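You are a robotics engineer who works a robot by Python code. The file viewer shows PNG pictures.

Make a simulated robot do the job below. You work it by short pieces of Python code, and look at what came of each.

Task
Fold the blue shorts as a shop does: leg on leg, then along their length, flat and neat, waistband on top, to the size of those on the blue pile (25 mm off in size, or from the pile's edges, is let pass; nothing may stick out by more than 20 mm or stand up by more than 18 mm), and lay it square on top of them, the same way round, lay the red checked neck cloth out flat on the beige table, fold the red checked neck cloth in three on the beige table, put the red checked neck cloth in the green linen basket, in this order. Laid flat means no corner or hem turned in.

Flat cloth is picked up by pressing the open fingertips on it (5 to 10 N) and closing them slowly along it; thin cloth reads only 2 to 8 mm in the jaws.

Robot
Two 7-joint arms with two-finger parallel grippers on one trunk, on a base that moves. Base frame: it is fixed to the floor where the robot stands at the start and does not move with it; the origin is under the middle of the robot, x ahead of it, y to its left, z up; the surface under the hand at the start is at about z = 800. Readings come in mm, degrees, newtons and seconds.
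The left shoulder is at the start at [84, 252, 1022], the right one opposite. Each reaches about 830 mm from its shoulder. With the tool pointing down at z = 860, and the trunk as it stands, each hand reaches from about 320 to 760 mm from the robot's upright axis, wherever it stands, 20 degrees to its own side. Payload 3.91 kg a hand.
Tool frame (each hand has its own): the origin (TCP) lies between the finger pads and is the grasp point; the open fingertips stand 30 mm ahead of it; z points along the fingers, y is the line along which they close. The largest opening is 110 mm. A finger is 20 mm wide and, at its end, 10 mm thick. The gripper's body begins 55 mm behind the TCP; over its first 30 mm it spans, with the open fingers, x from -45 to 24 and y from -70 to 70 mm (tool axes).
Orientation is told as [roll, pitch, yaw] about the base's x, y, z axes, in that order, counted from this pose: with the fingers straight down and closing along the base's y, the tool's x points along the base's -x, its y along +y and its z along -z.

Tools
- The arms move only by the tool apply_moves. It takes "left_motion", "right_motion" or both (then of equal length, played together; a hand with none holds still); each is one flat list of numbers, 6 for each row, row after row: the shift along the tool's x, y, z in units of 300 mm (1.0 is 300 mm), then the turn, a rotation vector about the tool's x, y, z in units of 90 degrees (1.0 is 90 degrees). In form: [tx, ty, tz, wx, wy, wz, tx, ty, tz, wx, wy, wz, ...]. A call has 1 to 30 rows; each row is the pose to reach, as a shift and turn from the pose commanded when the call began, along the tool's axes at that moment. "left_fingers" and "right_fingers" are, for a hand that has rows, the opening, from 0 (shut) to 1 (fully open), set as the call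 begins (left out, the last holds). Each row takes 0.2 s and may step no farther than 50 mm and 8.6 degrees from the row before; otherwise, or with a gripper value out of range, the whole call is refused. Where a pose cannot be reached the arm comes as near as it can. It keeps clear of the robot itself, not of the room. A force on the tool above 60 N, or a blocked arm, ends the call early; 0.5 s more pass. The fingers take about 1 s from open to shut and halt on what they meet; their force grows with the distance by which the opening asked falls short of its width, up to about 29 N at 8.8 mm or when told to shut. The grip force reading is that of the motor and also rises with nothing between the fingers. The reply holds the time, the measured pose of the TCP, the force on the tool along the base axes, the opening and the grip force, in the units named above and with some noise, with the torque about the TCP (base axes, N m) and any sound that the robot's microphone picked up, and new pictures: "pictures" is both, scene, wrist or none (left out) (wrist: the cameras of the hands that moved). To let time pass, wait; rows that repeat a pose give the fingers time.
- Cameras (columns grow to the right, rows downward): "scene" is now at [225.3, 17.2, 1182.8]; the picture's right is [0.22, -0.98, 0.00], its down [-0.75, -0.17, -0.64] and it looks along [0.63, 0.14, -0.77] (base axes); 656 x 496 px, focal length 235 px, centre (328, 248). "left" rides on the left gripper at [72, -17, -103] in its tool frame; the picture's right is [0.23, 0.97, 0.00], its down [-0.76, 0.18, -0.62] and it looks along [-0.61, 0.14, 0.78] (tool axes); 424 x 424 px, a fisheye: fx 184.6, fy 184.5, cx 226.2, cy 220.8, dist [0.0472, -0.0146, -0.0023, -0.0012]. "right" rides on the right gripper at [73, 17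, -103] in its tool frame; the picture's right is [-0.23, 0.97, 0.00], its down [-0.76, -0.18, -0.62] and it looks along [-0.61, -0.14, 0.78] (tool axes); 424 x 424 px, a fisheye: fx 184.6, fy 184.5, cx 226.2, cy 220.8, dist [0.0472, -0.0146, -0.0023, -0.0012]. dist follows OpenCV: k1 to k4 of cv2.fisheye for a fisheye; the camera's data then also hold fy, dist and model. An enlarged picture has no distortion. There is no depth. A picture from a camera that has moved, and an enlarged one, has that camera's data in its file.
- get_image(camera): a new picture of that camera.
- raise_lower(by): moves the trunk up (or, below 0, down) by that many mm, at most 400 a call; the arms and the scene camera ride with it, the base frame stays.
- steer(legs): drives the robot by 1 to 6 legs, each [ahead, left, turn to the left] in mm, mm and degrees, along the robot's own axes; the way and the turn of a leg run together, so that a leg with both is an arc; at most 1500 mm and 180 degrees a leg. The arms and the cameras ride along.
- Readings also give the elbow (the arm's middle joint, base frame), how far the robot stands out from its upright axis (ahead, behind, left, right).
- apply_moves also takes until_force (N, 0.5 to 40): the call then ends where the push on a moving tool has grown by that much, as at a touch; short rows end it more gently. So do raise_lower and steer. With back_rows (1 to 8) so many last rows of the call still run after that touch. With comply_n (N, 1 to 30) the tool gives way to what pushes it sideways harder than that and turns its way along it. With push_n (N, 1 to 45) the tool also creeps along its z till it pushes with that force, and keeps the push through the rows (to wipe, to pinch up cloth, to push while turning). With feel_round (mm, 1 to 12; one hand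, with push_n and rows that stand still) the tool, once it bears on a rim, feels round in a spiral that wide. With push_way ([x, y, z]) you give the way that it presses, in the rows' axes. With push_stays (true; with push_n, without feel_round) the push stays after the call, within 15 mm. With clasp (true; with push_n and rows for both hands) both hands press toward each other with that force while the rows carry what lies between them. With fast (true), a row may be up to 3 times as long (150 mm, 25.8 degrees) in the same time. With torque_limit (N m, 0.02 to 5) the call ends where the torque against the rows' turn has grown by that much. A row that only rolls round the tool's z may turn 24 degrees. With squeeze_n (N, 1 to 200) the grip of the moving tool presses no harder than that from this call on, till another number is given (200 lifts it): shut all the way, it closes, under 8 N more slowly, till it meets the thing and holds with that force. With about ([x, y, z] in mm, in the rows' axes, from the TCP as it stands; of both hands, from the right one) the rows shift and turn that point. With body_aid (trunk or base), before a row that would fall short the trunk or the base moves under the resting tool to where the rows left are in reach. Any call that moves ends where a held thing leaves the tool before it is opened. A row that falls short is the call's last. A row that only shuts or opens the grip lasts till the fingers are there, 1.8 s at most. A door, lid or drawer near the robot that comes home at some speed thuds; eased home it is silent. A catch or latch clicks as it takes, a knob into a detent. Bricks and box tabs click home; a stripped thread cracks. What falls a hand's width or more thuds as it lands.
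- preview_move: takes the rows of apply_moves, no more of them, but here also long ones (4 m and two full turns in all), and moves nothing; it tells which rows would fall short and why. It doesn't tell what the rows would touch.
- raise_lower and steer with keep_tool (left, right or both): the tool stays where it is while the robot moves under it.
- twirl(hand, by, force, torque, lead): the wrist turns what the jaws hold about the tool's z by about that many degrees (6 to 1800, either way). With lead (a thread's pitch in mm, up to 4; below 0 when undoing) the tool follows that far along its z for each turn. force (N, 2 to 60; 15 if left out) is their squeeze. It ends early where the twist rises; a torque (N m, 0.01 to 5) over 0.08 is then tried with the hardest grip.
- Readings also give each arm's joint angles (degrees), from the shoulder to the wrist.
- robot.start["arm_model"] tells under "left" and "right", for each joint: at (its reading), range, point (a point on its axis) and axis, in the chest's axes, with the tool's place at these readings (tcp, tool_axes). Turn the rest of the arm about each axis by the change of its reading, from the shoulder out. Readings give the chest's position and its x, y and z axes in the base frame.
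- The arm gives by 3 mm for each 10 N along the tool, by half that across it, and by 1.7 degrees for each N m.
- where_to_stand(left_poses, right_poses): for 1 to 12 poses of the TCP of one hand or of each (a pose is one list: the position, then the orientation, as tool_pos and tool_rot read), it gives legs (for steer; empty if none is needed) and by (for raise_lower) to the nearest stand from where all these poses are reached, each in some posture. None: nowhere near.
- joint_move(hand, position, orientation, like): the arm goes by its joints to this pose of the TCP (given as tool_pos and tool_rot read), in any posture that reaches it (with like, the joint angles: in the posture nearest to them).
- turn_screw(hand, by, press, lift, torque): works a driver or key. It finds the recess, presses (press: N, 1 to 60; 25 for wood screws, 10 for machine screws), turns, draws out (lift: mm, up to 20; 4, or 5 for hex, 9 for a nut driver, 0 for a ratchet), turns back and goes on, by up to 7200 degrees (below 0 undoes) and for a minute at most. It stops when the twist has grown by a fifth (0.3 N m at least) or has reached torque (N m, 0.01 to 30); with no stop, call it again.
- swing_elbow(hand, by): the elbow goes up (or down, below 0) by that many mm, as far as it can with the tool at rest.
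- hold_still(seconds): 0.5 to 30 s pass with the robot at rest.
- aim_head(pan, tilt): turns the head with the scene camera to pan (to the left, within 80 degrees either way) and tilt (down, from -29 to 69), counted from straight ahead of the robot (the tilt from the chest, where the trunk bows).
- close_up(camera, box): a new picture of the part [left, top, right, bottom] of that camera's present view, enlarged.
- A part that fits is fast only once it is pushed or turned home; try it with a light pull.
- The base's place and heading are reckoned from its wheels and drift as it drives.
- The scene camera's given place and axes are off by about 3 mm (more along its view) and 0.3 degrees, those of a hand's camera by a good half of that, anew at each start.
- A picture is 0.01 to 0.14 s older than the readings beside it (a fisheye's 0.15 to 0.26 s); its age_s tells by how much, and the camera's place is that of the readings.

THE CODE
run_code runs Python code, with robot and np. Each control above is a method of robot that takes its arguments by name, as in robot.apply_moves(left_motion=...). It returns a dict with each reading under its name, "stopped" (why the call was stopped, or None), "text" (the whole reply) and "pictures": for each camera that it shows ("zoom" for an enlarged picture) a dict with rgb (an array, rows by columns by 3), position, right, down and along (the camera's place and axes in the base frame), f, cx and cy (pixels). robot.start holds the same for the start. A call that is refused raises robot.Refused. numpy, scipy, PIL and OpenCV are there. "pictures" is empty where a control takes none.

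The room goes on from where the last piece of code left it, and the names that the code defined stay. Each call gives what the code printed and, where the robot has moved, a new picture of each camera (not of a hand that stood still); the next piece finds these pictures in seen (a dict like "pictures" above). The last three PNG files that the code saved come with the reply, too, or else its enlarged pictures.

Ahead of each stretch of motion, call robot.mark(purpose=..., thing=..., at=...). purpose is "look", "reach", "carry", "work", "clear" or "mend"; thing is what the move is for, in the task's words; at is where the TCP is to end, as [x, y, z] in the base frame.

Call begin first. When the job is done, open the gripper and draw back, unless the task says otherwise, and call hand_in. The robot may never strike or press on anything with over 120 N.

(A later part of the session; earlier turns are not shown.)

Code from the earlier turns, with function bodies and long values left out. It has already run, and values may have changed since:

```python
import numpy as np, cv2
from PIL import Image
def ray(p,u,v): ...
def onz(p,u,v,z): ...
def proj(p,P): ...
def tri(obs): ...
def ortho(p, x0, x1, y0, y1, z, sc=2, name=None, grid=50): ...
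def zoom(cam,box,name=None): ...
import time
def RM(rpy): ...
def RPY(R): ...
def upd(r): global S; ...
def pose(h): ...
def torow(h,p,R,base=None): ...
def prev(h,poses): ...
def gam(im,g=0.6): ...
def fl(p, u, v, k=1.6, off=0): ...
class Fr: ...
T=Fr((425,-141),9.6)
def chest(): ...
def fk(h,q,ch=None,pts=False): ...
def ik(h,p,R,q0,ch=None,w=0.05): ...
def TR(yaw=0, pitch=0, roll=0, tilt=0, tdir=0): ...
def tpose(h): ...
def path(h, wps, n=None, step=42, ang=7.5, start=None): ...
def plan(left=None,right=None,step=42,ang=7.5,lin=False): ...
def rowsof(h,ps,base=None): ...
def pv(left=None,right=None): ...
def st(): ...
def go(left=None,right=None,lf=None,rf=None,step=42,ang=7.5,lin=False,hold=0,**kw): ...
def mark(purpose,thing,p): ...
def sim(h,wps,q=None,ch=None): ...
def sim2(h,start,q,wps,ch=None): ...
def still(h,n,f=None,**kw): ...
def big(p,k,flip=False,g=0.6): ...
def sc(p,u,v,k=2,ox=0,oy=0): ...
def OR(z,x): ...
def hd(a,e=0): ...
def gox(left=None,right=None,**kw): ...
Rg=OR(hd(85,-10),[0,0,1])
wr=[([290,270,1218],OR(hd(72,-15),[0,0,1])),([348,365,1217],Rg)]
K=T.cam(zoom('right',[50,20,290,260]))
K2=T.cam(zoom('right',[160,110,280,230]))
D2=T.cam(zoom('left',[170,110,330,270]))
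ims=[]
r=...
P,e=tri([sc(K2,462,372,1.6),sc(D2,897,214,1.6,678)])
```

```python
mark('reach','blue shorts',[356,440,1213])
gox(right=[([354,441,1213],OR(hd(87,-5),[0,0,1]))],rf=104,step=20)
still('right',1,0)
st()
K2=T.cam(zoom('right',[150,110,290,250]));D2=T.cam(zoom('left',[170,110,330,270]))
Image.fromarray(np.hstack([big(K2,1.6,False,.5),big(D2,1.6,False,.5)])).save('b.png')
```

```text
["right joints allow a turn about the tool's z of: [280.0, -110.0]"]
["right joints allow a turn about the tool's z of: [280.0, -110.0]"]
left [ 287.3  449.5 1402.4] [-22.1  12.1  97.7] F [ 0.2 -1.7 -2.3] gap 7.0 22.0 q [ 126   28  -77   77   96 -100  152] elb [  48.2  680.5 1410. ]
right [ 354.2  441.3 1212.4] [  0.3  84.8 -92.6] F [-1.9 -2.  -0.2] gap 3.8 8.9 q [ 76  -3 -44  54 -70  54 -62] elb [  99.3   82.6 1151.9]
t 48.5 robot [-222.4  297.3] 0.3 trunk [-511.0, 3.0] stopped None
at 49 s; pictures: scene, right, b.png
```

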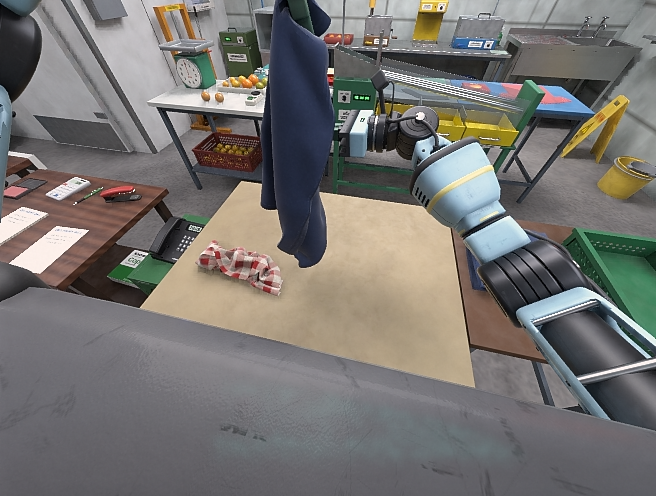

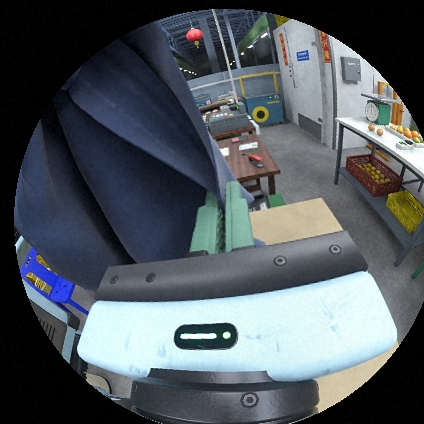

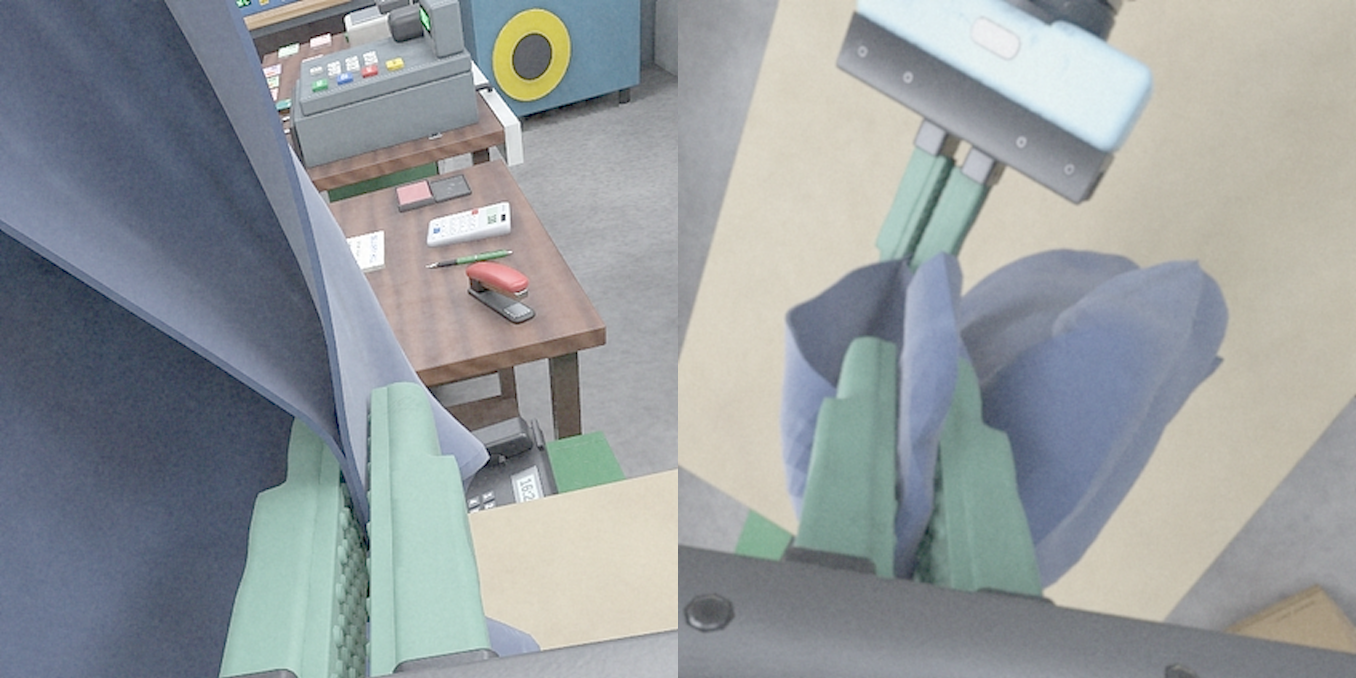

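```python
wl=[([285,460,1390],TR(50,tilt=25)),([285,470,1380],TR(5,tilt=25))]
wr=[([330,310,1265],OR(hd(85,-25),[0,0,1])),([290,255,1375],OR(hd(60,-52),[0,1,0.5]))]
mark('work','blue shorts',wr[-1][0])
gox(wl,wr,rf=0,step=25)
st()
time.sleep(1.5)
A=T.cam(zoom('scene',[230,0,530,227]));B=T.cam(zoom('scene',[230,120,530,347]))
Image.fromarray(gam(np.vstack([A['rgb'],B['rgb']]),.55)).save('a.png')
```

```text
["left joints allow a turn about the tool's z of: [230.0, -110.0]", "right joints allow a turn about the tool's z of: [200.0, -140.0]"]
left [ 284.8  469.2 1379.6] [ -2.5 -24.7   5.2] F [-0.2 -4.3 -0.9] gap 7.0 21.8 q [ 126   30  -79   82   91 -103   57] elb [  47.8  689.7 1403. ]
right [ 289.5  255.2 1375. ] [ 19.1  33.1 -88. ] F [-0.9  3.5 -2. ] gap 3.8 9.1 q [110  21 -60  79 -86  88 -24] elb [  93.6  -52.4 1341.9]
t 51.6 robot [-222.5  297.3] 0.3 trunk [-511.0, 3.0] stopped None
at 53 s; pictures: scene, right, left, a.png
```

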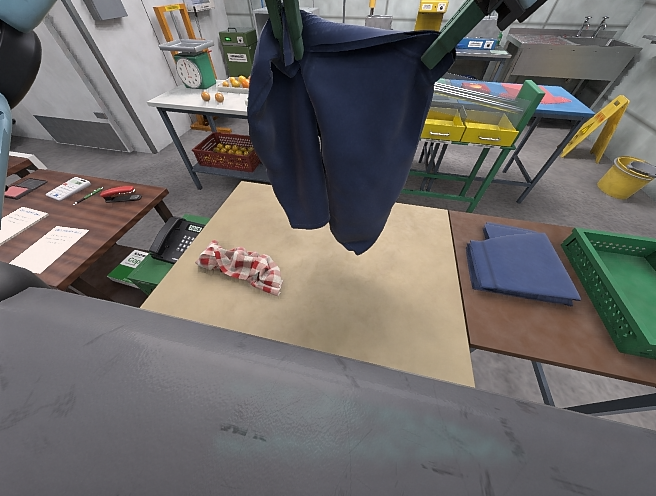

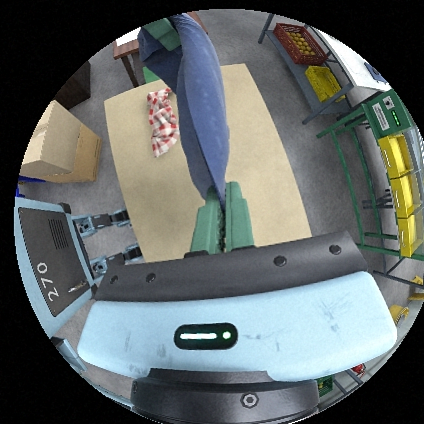

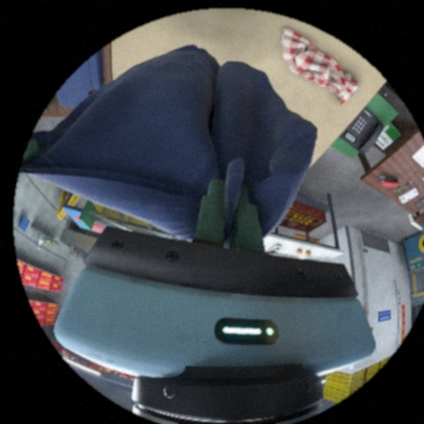

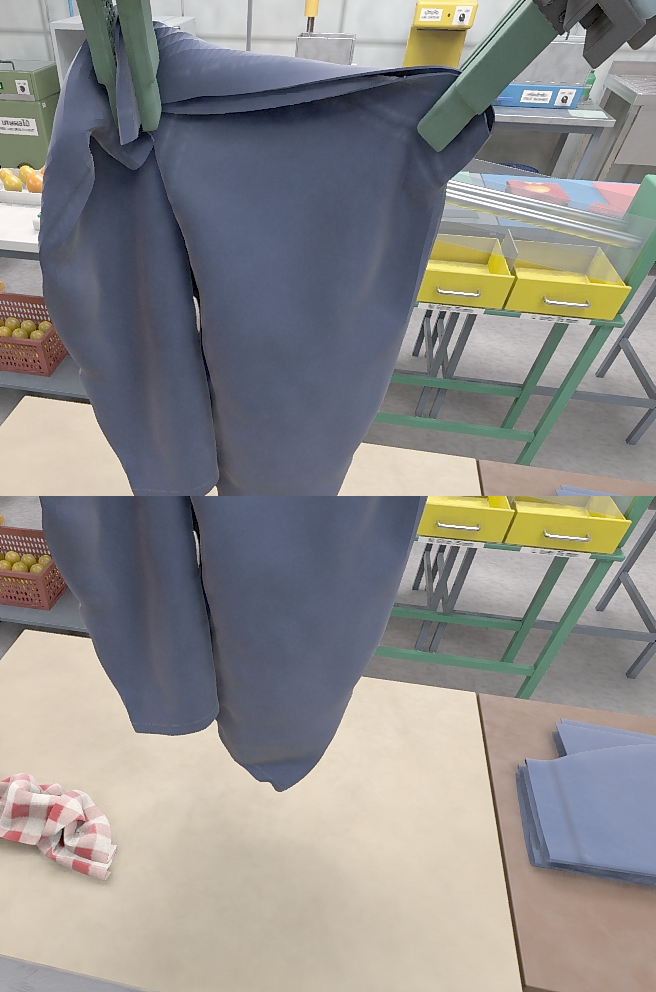

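```python
def mosaic(cam,box,nx,ny,name,g=.55,ext=None):
    x0,y0,x1,y1=box;w=(x1-x0)/nx;h=(y1-y0)/ny;ps=[];rows=[]
    for j in range(ny):
        row=[]
        for i in range(nx):
            p=T.cam(zoom(cam,[x0+i*w,y0+j*h,x0+(i+1)*w,y0+(j+1)*h]));ps.append(p);row.append(p['rgb'])
        rows.append(np.hstack(row))
    Image.fromarray(gam(np.vstack(rows),g)).save(name);return ps
m1=mosaic('scene',[240,0,400,121],2,2,'a.png',.5)
m2=mosaic('scene',[240,110,440,262],2,2,'b.png',.5)
L1=T.cam(zoom('left',[110,30,330,250]));L2=T.cam(zoom('left',[210,90,330,230]))
Image.fromarray(np.hstack([big(L1,1.7,True,.5),big(L2,1.7,True,.5)])).save('c.png')
```

```text
at 55 s; pictures: a.png, b.png, c.png
```

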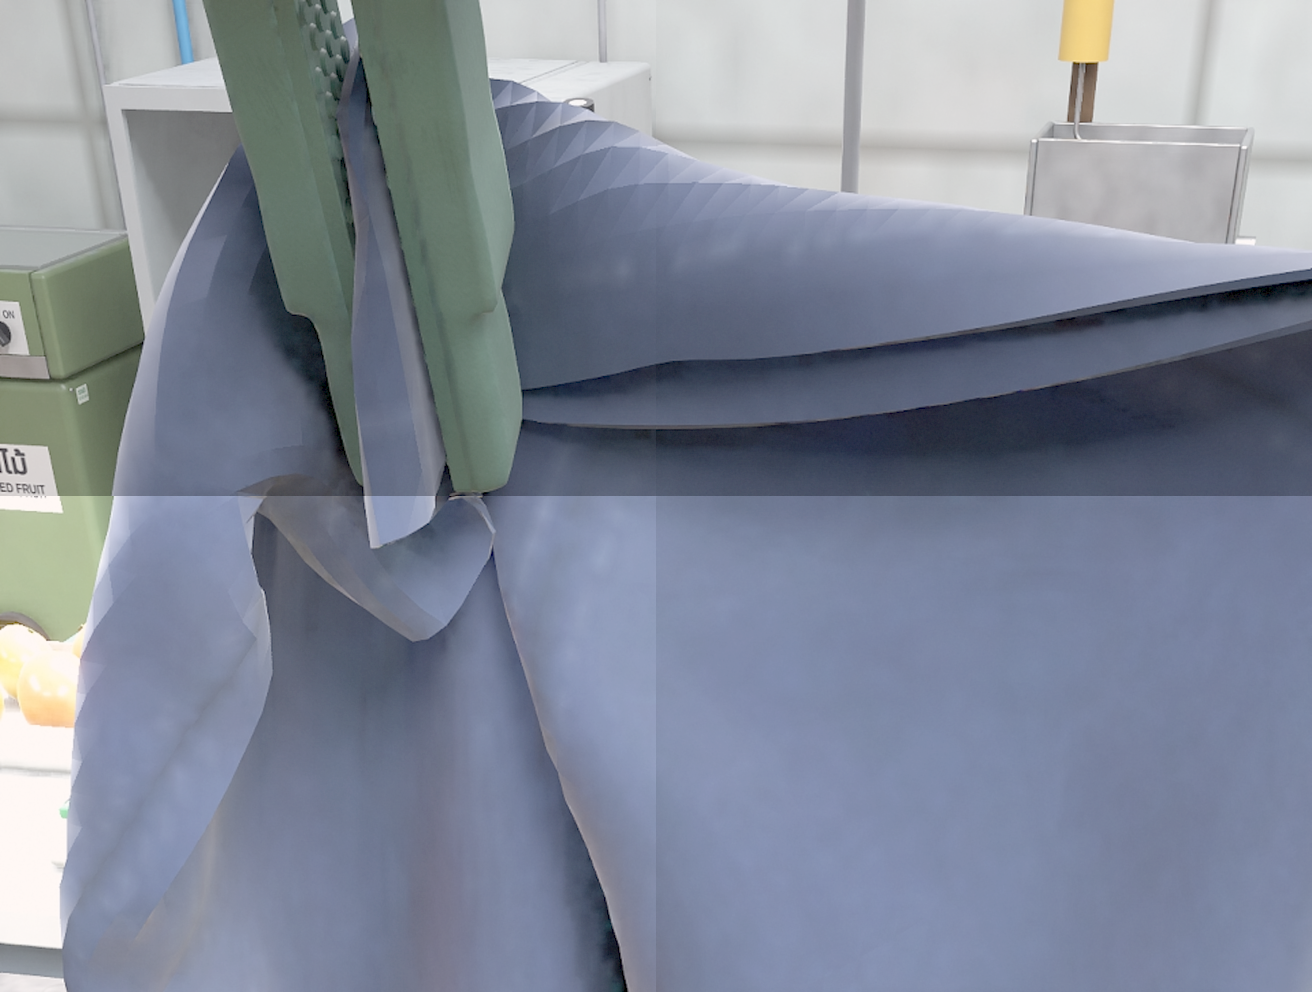

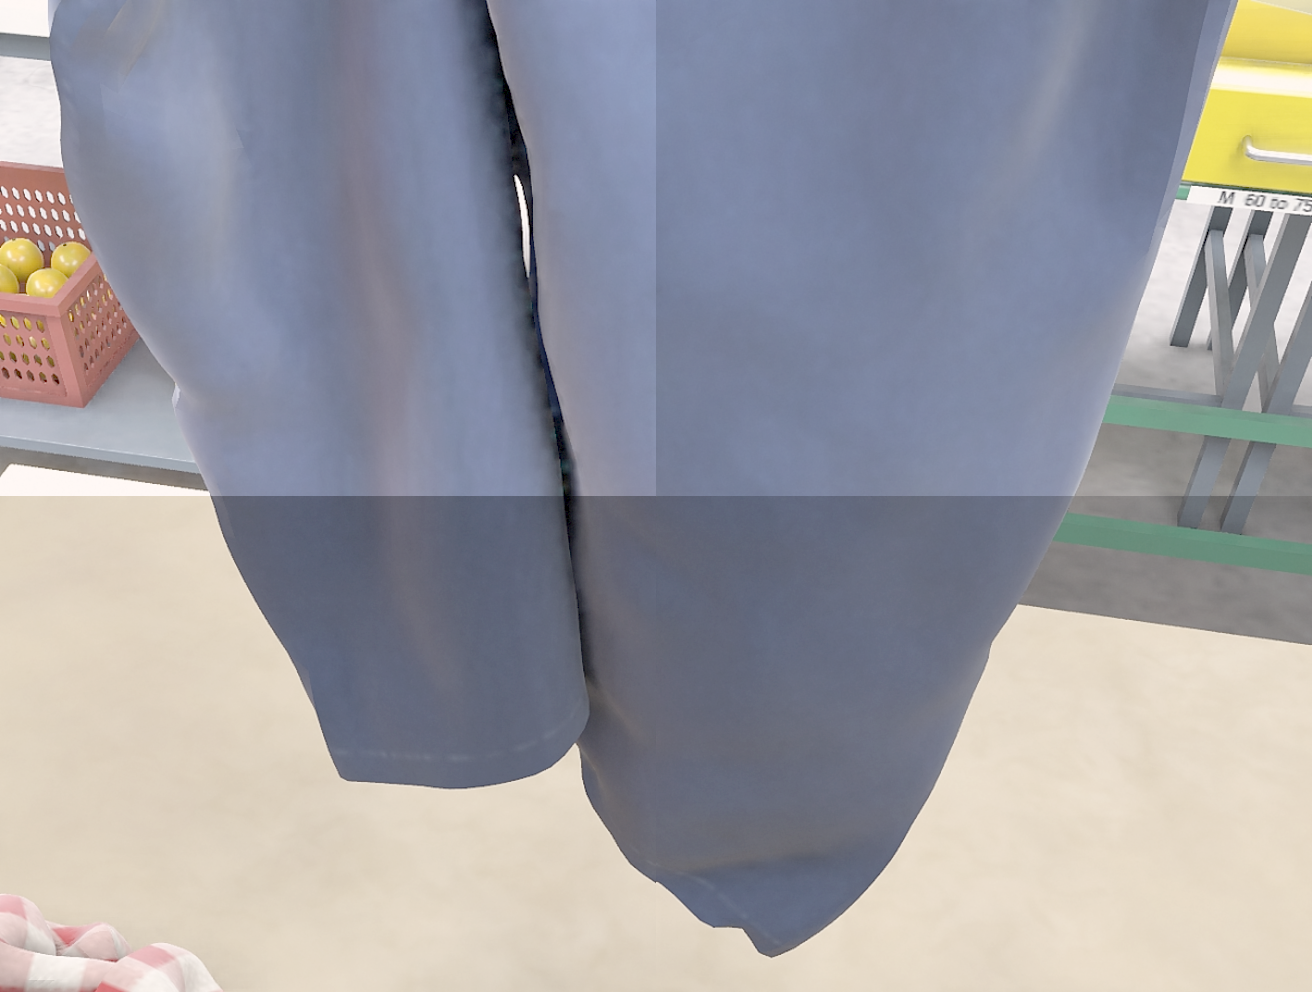

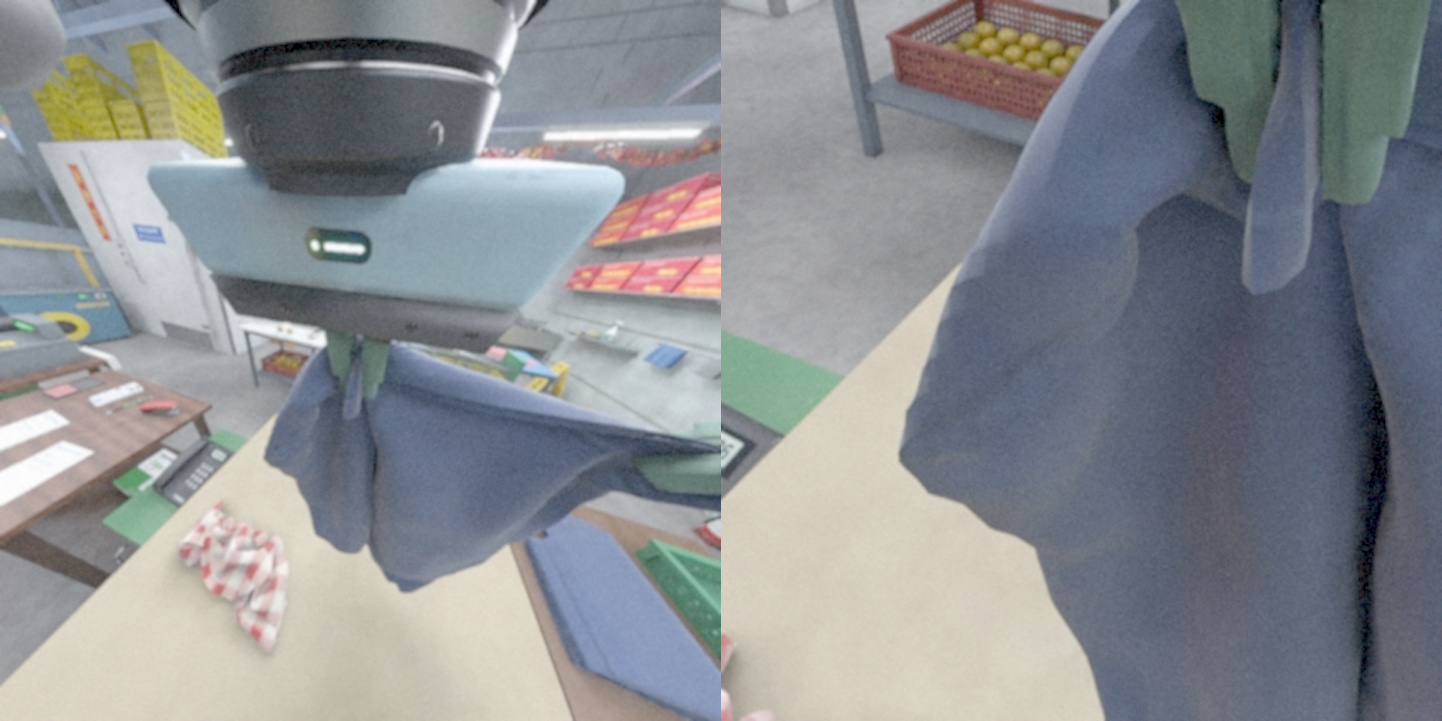

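```python
wl=[([275,480,1385],TR(5,tilt=25)),([200,560,1300],TR(-40,tilt=30,tdir=-20)),([130,480,1080],OR(hd(-45,-25),[0,0,1]))]
wr=[([292,255,1377],OR(hd(55,-52),[0,1,0.4])),([310,250,1390],TR(-40,tilt=45,tdir=20)),([330,250,1410],TR(0,tilt=60))]
sim('left',wl+[([290,280,1010],OR(hd(-25,-10),[0,0,1]))]);sim('right',wr)
print(pv(wl,wr))
```

```text
left [ 275.  480. 1385.] [ 130   32  -83   85   95 -101   58] err 0.0 0.0 elbow [  32.5  701.8 1416.5]
left [ 200.  560. 1300.] [125  61 -84 116  97 -86  17] err 0.0 0.0 elbow [ -54.3  825.1 1346.5]
left [ 130.  480. 1080.] [  94   78 -111  143   13  -22 -115] err 33.6 6.9 elbow [-125.3  868.2 1240.4]
left [ 290.  280. 1010.] [ 67  24 -92 104 -23 -57 -88] err 0.1 0.0 elbow [  54.5  655.9 1096.4]
right [ 292.  255. 1377.] [112  22 -62  80 -87  87 -25] err 0.0 0.0 elbow [  90.2  -54.6 1349.5]
right [ 310.  250. 1390.] [ 123   22  -77   87 -101   82  -72] err 0.0 0.0 elbow [  71.4  -54.1 1397.9]
right [ 330.  250. 1410.] [ 132   18  -92   89 -115   80 -107] err 0.0 0.0 elbow [  54.   -30.4 1440.4]
left hand would fall short: row 3 (row 3: joint 4, 7 at its end (1 is at the shoulder); short by 4.0 mm and 3.0 degrees; the last pose is in reach with the trunk moved by -500.0 mm; with body_aid the robot looks for a place from which the rows are in reach)
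at 55 s; pictures: scene
```

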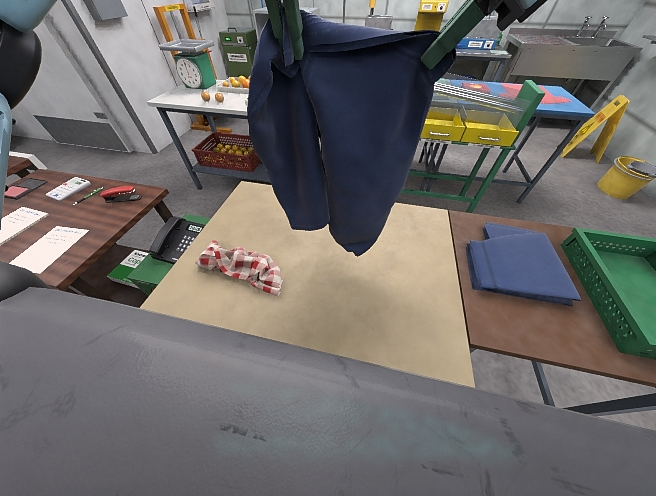

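```python
wl=[([270,480,1385],TR(5,tilt=25)),([220,540,1300],TR(-15,tilt=35,tdir=-15)),([190,440,1120],TR(-40,tilt=55,tdir=-40))]
sim('left',wl+[([290,280,1030],TR(-30,tilt=70,tdir=-30))])
mark('reach','blue shorts',wl[-1][0])
if 'every row' in pv(wl,wr):
    still('left',1,80)
    go(wl,wr,step=30,ang=6)
st()
time.sleep(2)
A=T.cam(zoom('scene',[300,0,540,181]));B=T.cam(zoom('scene',[300,150,540,331]))
Image.fromarray(gam(np.vstack([A['rgb'],B['rgb']]),.55)).save('a.png')
```

```text
left [ 270.  480. 1385.] [ 130   33  -83   86   95 -101   58] err 0.0 0.0 elbow [  30.7  704.3 1416.9]
left [ 220.  540. 1300.] [124  58 -84 117  90 -84  46] err 0.0 0.0 elbow [ -38.1  814.1 1348.9]
left [ 190.  440. 1120.] [ 93  62 -91 137  44 -46  52] err 0.1 0.1 elbow [ -37.7  828.7 1242.2]
left [ 290.  280. 1030.] [ 70  26 -86 107  -2 -53  75] err 0.1 0.0 elbow [  58.3  667.7 1112.1]
["left joints allow a turn about the tool's z of: [230.0, -110.0]"]
["left joints allow a turn about the tool's z of: [270.0, -190.0]", "right joints allow a turn about the tool's z of: [310.0, -70.0]"]
left [ 191.   439.5 1119.5] [  0.3 -55.3 -40.3] F [ 0.3 -2.4  1.4] gap 79.4 0.0 q [ 86  62 -84 138  45 -49  49] elb [ -38.3  828.1 1224.2]
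right [ 329.8  250.4 1410.4] [ -0.  -60.    0.3] F [-4.  -2.4 -6.7] gap 3.8 8.8 q [ 127   18  -84   89 -119   85 -109] elb [  69.   -29.9 1418.1]
t 60.5 robot [-222.4  297.4] 0.3 trunk [-511.0, 3.0] stopped None
at 63 s; pictures: scene, right, left, a.png
```

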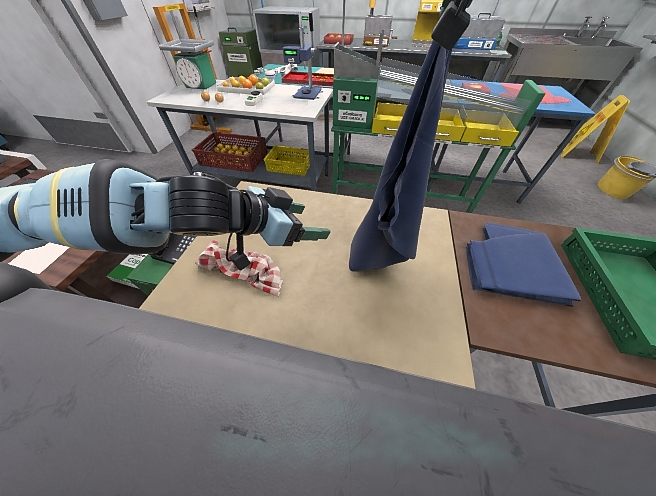

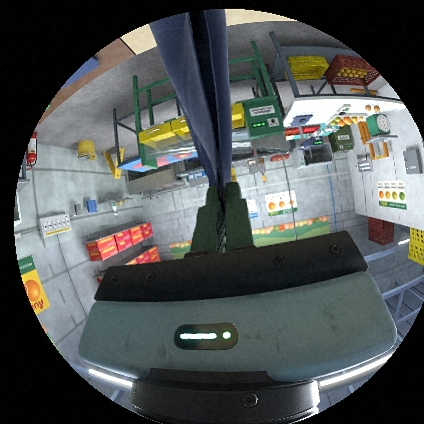

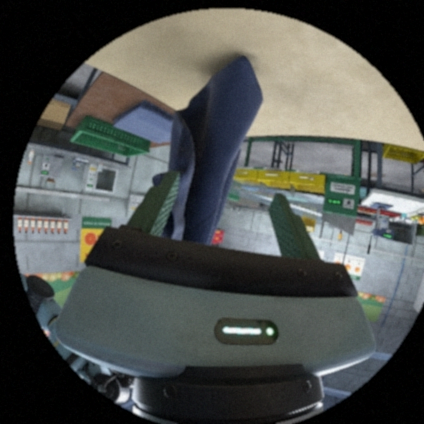

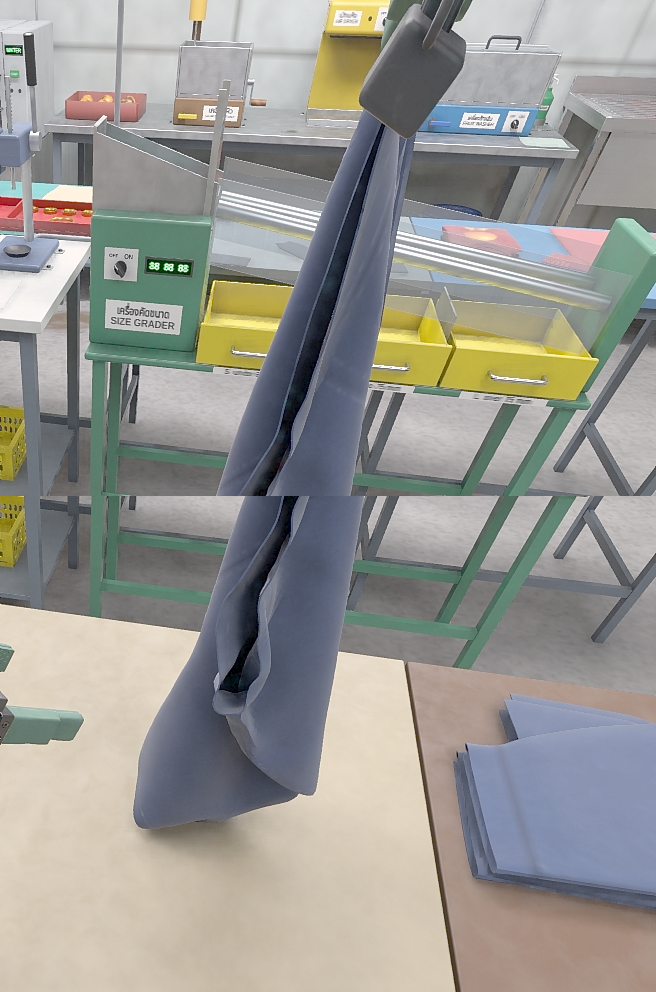

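```python
A=T.cam(zoom('scene',[345,185,445,261]));L1=T.cam(zoom('left',[140,80,240,180]));Rr=T.cam(zoom('right',[150,5,250,105]))
Image.fromarray(big(A,1.8,False,.5)).save('a.png')
Image.fromarray(np.hstack([big(L1,1.6,True,.45),big(Rr,1.6,True,.45)])).save('b.png')
```

```text
at 66 s; pictures: a.png, b.png
```

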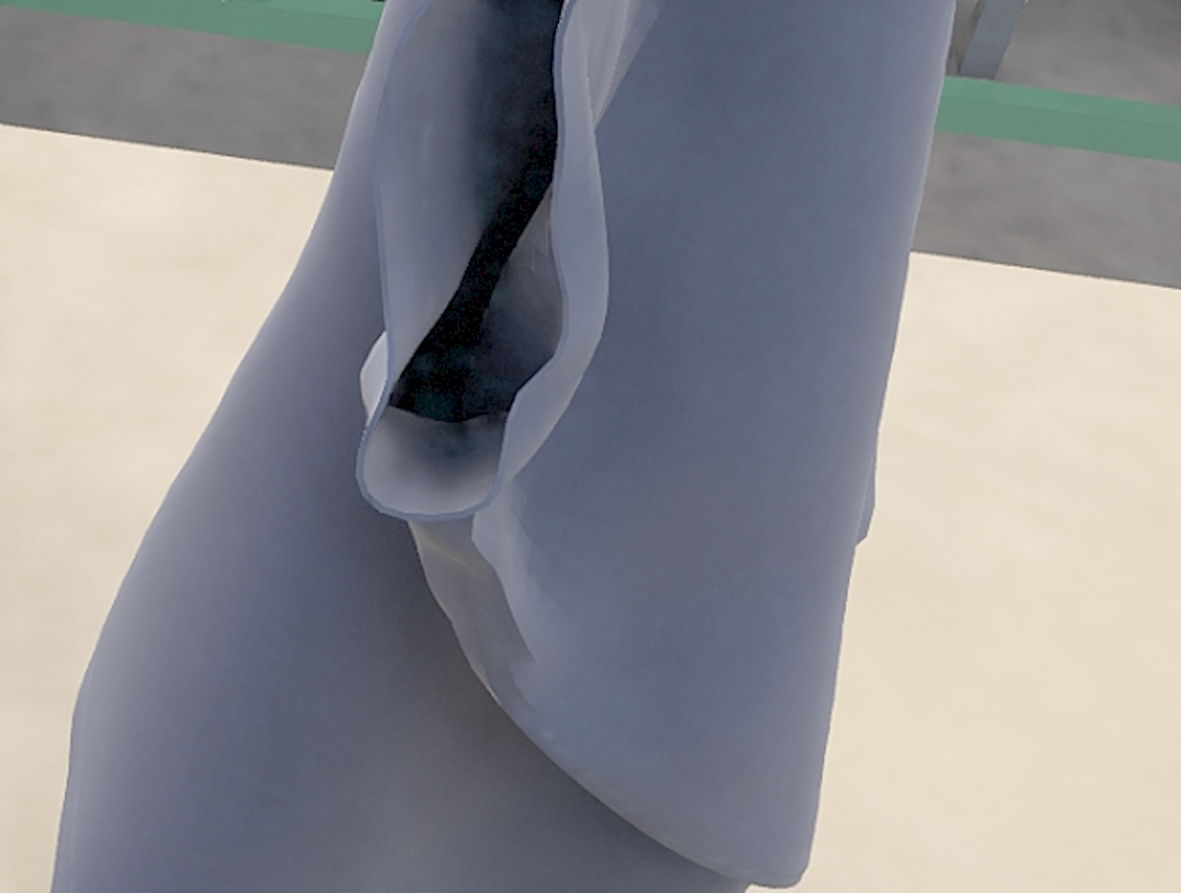

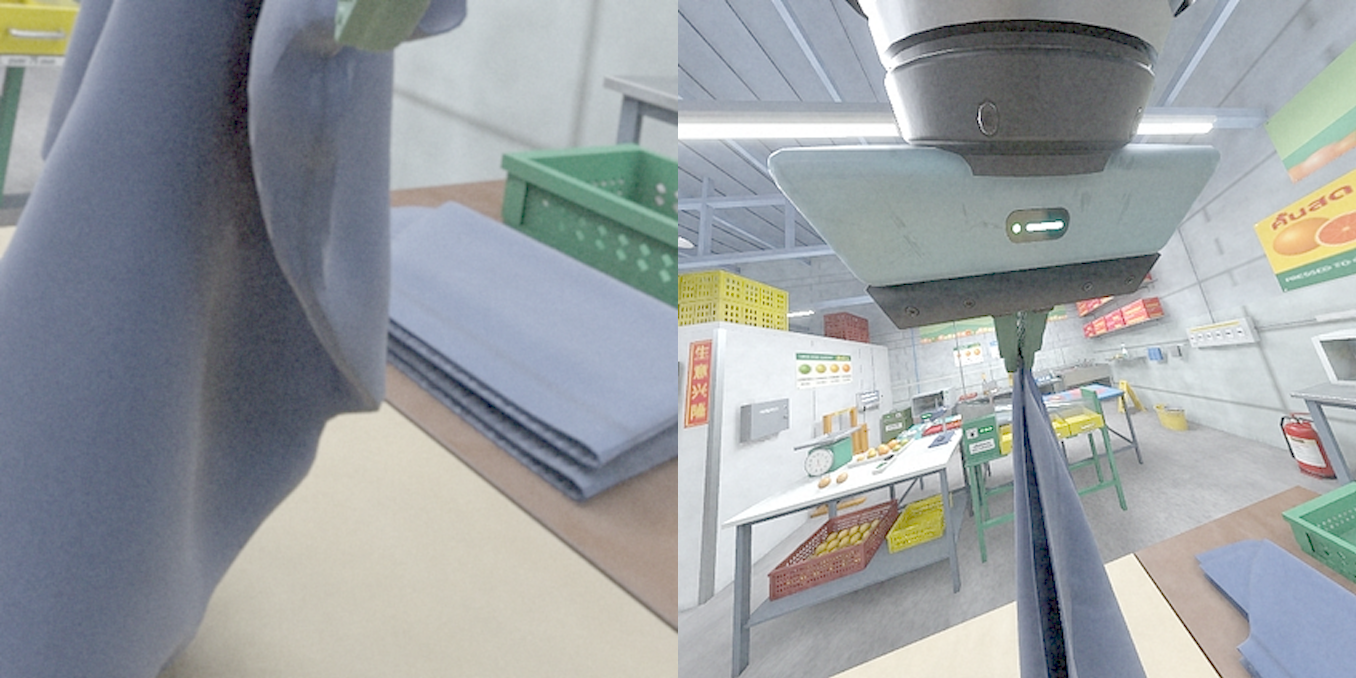

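```python
def epi(src,pts,dst,k,zs,flip=False,g=.45,name='a.png',ks=1,lab=20):
    im=big(dst,k,flip,g).copy();H,W=im.shape[:2]
    cols=[(255,0,0),(0,255,0),(255,255,0),(0,255,255),(255,0,255)]
    for (u,v),col in zip(pts,cols):
        for z in zs:
            q=(proj(dst,onz(*sc(src,u,v,ks),z))+.5)*k
            if flip:q=np.array([W,H])-q
            if np.all(np.isfinite(q)) and np.abs(q).max()<3000:
                cv2.circle(im,(int(q[0]),int(q[1])),2,col,-1)
                if z%lab==0: cv2.putText(im,str(z),(int(q[0])+4,int(q[1])),0,.4,col,1)
    Image.fromarray(im).save(name)
L1=T.cam(zoom('left',[130,130,230,230]))
epi(A,[(425,520),(360,465),(388,340),(790,885)],L1,2.2,range(900,1160,10),True,ks=1.8)
for z in (1080,1060,1040,1020): print(onz(*sc(A,425,520,1.8),z))
```

```text
[ 236.   282.3 1080. ]
[ 256.6  280.6 1060. ]
[ 277.3  278.9 1040. ]
[ 298.   277.3 1020. ]
at 66 s; pictures: a.png
```

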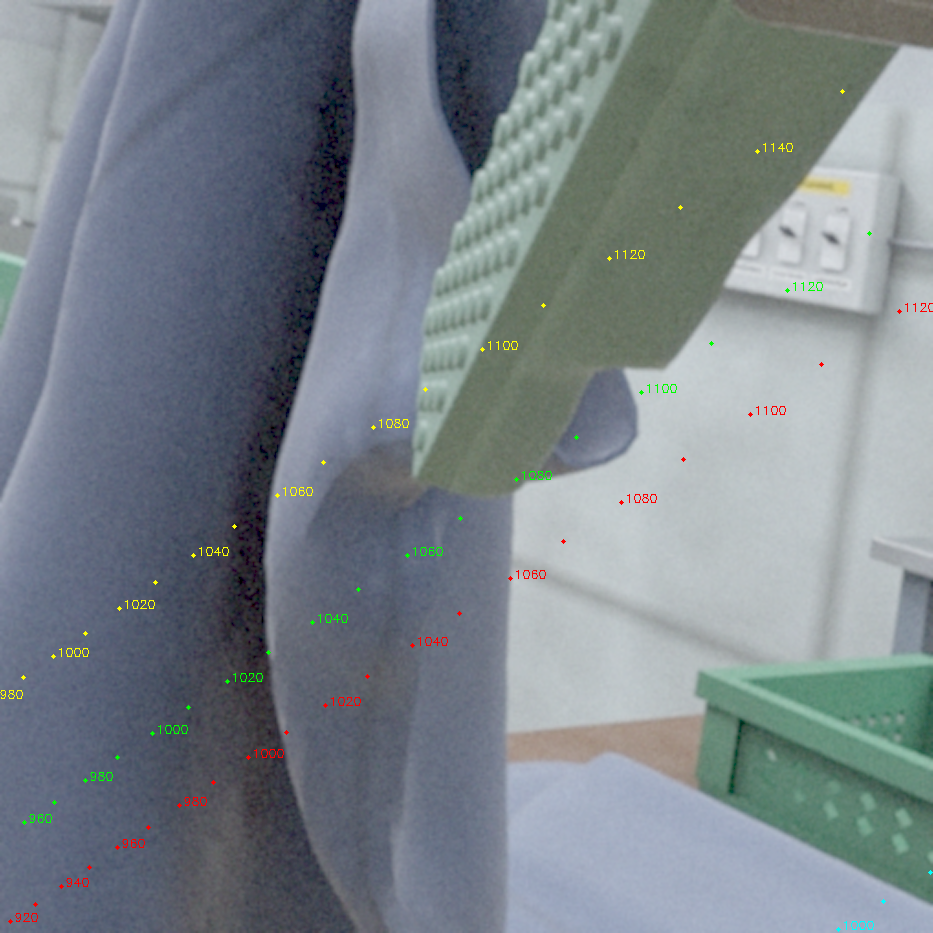

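```python
Rg=TR(-22,tilt=65,tdir=-22)
wl=[([170,370,1125],TR(-32,tilt=60,tdir=-32)),([178,306,1125],Rg)]
sim('left',wl+[([242,280,1100],Rg)])
print(pv(wl+[([242,280,1100],Rg)]))
mark('reach','blue shorts',[242,280,1100])
gox(wl,lf=70,step=25)
st();time.sleep(1)
A=T.cam(zoom('scene',[345,185,445,261]));L1=T.cam(zoom('left',[170,110,290,230]))
Image.fromarray(big(A,1.5,False,.5)).save('b.png')
Image.fromarray(big(L1,2.2,True,.45)).save('a.png')
```

```text
left [ 170.  370. 1125.] [ 82  45 -82 142  25 -71  70] err 0.1 0.1 elbow [  28.4  764.3 1188.4]
left [ 178.  306. 1125.] [ 80  26 -85 136  12 -90  79] err 0.1 0.1 elbow [  79.8  670.  1162.2]
left [ 242.  280. 1100.] [ 79  23 -86 121  11 -78  77] err 0.0 0.0 elbow [  84.7  652.3 1156.7]
every row is in reach
["left joints allow a turn about the tool's z of: [220.0, -160.0]"]
left [ 179.4  306.  1124. ] [ -0.1 -64.8 -21.4] F [-0.  -3.7  1.5] gap 69.6 0.0 q [ 80  26 -85 135  12 -89  80] elb [  78.6  669.2 1164.9]
right [ 330.6  250.  1410.4] [  0.4 -59.9  -0.1] F [-4.2 -2.5 -6.1] gap 3.8 8.6 q [ 127   18  -85   89 -119   85 -109] elb [  68.1  -29.8 1418. ]
t 67.5 robot [-222.4  297.3] 0.3 trunk [-511.0, 3.0] stopped None
at 69 s; pictures: scene, left, b.png, a.png
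```

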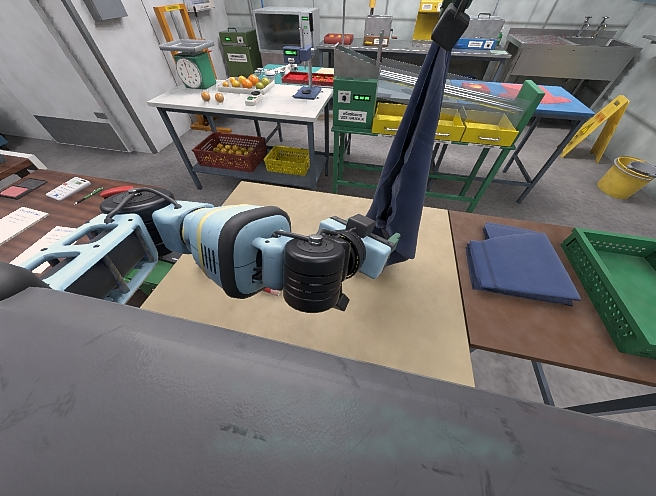

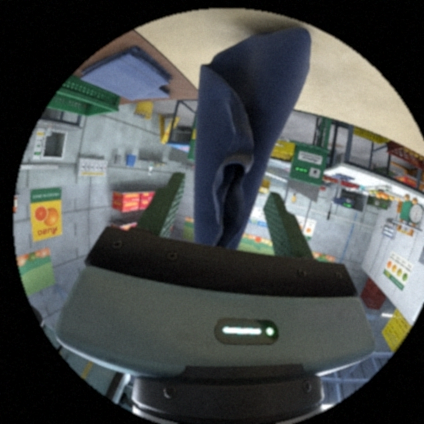

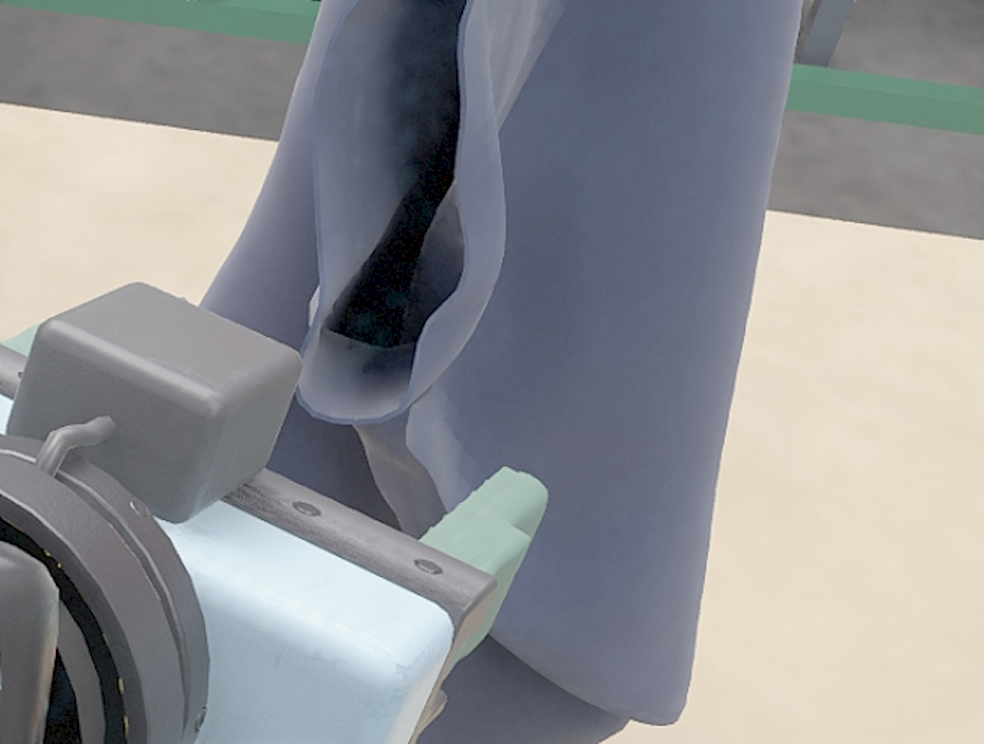

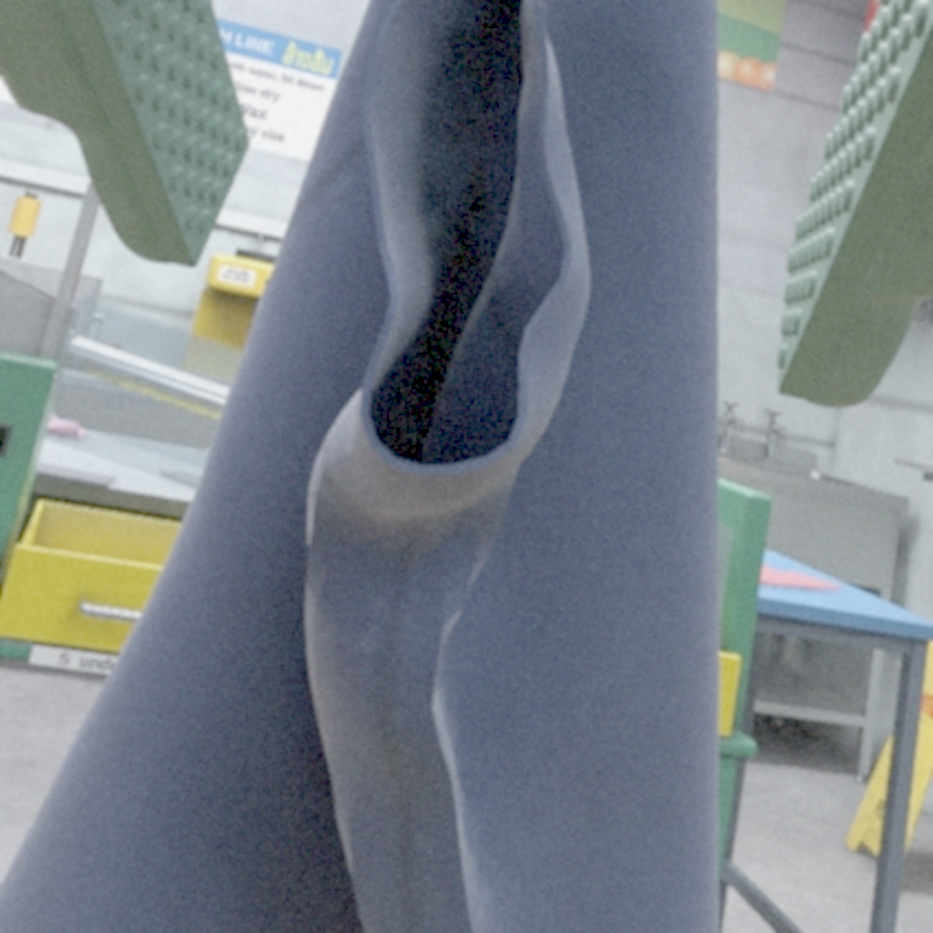

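```python
for o in ([sc(A,355,422,1.5),fl(L1,435,468,2.2)],[sc(A,424,322,1.5),fl(L1,523,335,2.2)],[sc(A,412,395,1.5),fl(L1,515,435,2.2)],[sc(A,298,385,1.5),fl(L1,368,410,2.2)],[sc(A,464,270,1.5),fl(L1,565,265,2.2)]):
    print(tri(o))
```

```text
(array([ 238.3,  286.4, 1082.2]), [4.1186778937265975, 4.118677893726441])
(array([ 248.9,  275.3, 1103.7]), [2.9211231566842937, 2.9211231566844584])
(array([ 242.4,  274.9, 1088.7]), [3.3855173252382316, 3.3855173252382205])
(array([ 239.3,  298.9, 1088.6]), [2.9498119552764206, 2.949811955276427])
(array([ 252.4,  269.5, 1116.3]), [2.8162366109776067, 2.8162366109775436])
at 69 s; pictures: none, as the robot has not moved
```

```python
gox([([215,293,1108],TR(-16,tilt=73,tdir=-16)),([249,285,1099],TR(-12,tilt=78,tdir=-12))],lf=70,step=20)
still('left',1,0)
st()
L1=T.cam(zoom('left',[160,100,300,240]));Image.fromarray(big(L1,2,True,.45)).save('a.png')
```

```text
["left joints allow a turn about the tool's z of: [190.0, -140.0]"]
["left joints allow a turn about the tool's z of: [190.0, -140.0]"]
left [ 248.8  285.2 1099.4] [ -0.5 -78.  -11.6] F [ 0.4 -3.5  2.4] gap 3.1 29.4 q [ 77  20 -91 118 -10 -87  87] elb [  83.8  632.9 1138.9]
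right [ 330.6  250.5 1410.3] [  0.4 -59.8  -0.1] F [-4.1 -2.  -6.3] gap 3.8 8.6 q [ 127   18  -84   89 -119   85 -109] elb [  69.  -30. 1417.]
t 71.9 robot [-222.4  297.3] 0.3 trunk [-511.0, 3.0] stopped None
at 72 s; pictures: scene, left, a.png
```

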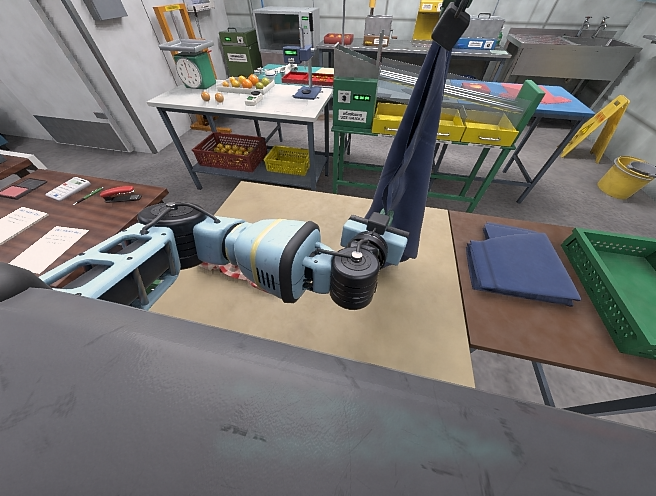

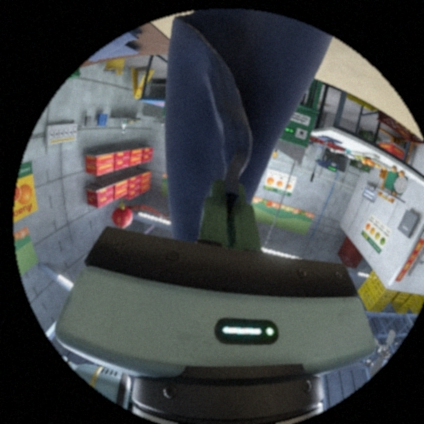

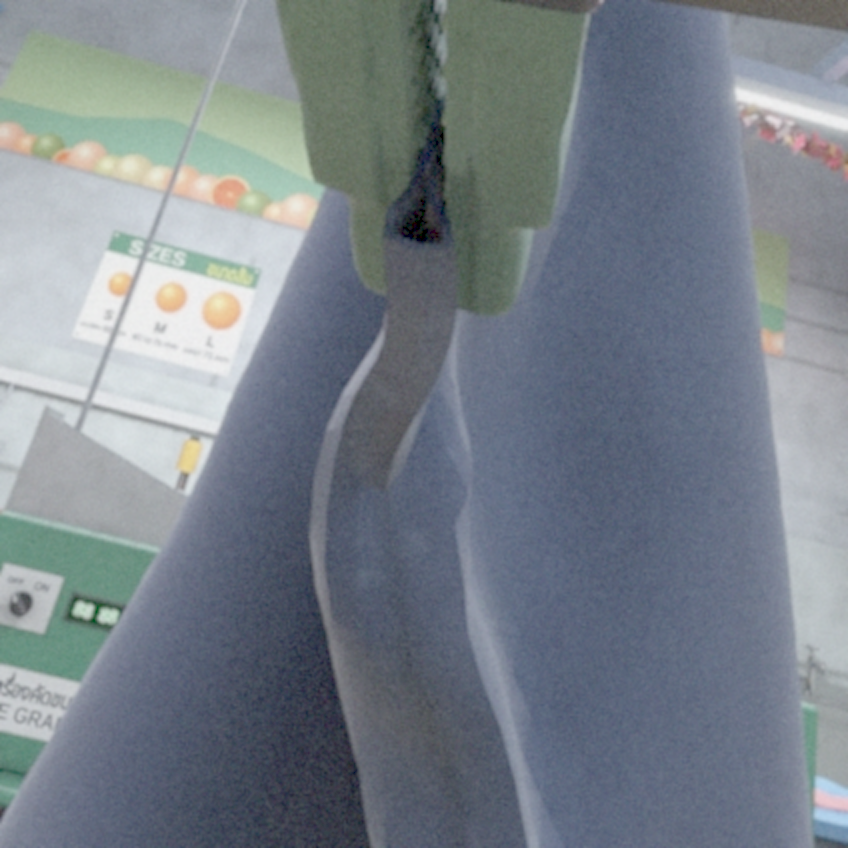

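```python
wl=[([265,385,1160],TR(-35,tilt=68,tdir=-10)),([290,465,1270],TR(-65,tilt=55,tdir=-5)),([300,485,1390],TR(-90,tilt=40))]
wr=[([322,215,1405],TR(-30,tilt=55)),([310,175,1398],TR(-60,tilt=48)),([300,155,1390],TR(-90,tilt=40))]
for a,b in zip(wl,wr): print(np.linalg.norm(np.array(a[0])-b[0]))
sim('left',wl);sim('right',wr)
mark('work','blue shorts',wl[-1][0])
gox(wl,wr,step=30,ang=6)
st();time.sleep(2)
A=T.cam(zoom('scene',[230,0,590,272]));Image.fromarray(big(A,1.8,False,.55)).save('a.png')
```

```text
303.6017127751423
317.6224173448719
330.0
left [ 265.  385. 1160.] [ 93  37 -90 128  17 -82  61] err 0.0 0.0 elbow [  65.9  723.2 1231.4]
left [ 290.  465. 1270.] [113  45 -86 119  55 -78  11] err 0.0 0.0 elbow [  27.9  763.4 1327.2]
left [ 300.  485. 1390.] [128  36 -83  92  82 -91 -35] err 0.0 0.0 elbow [  27.5  720.6 1404.4]
right [ 322.  215. 1405.] [ 126   23  -83   91 -114   87  -83] err 0.0 0.0 elbow [  63.4  -57.4 1412. ]
right [ 310.  175. 1398.] [ 127   28  -82   92 -107   90  -57] err 0.0 0.0 elbow [  52.6  -86.5 1409.5]
right [ 300.  155. 1390.] [129  30 -83  90 -98  92 -30] err 0.0 0.0 elbow [  44.7  -95.8 1414.7]
["left joints allow a turn about the tool's z of: [130.0, -210.0]", "right joints allow a turn about the tool's z of: [210.0, -140.0]"]
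left [ 300.4  483.1 1390. ] [ 39.9   0.4 -90.2] F [ 0.4 -3.  -0.4] gap 3.1 29.2 q [129  36 -85  92  83 -90 -35] elb [  24.4  718.8 1409.9]
right [ 300.   155.2 1389.1] [ 39.9   0.3 -90.2] F [-2.6 -0.1 -4.1] gap 3.8 8.7 q [ 118   28  -69   90 -107  101  -32] elb [  68.7  -85.7 1376. ]
t 75.9 robot [-222.5  297.3] 0.3 trunk [-511.0, 3.0] stopped None
at 78 s; pictures: scene, right, left, a.png
```

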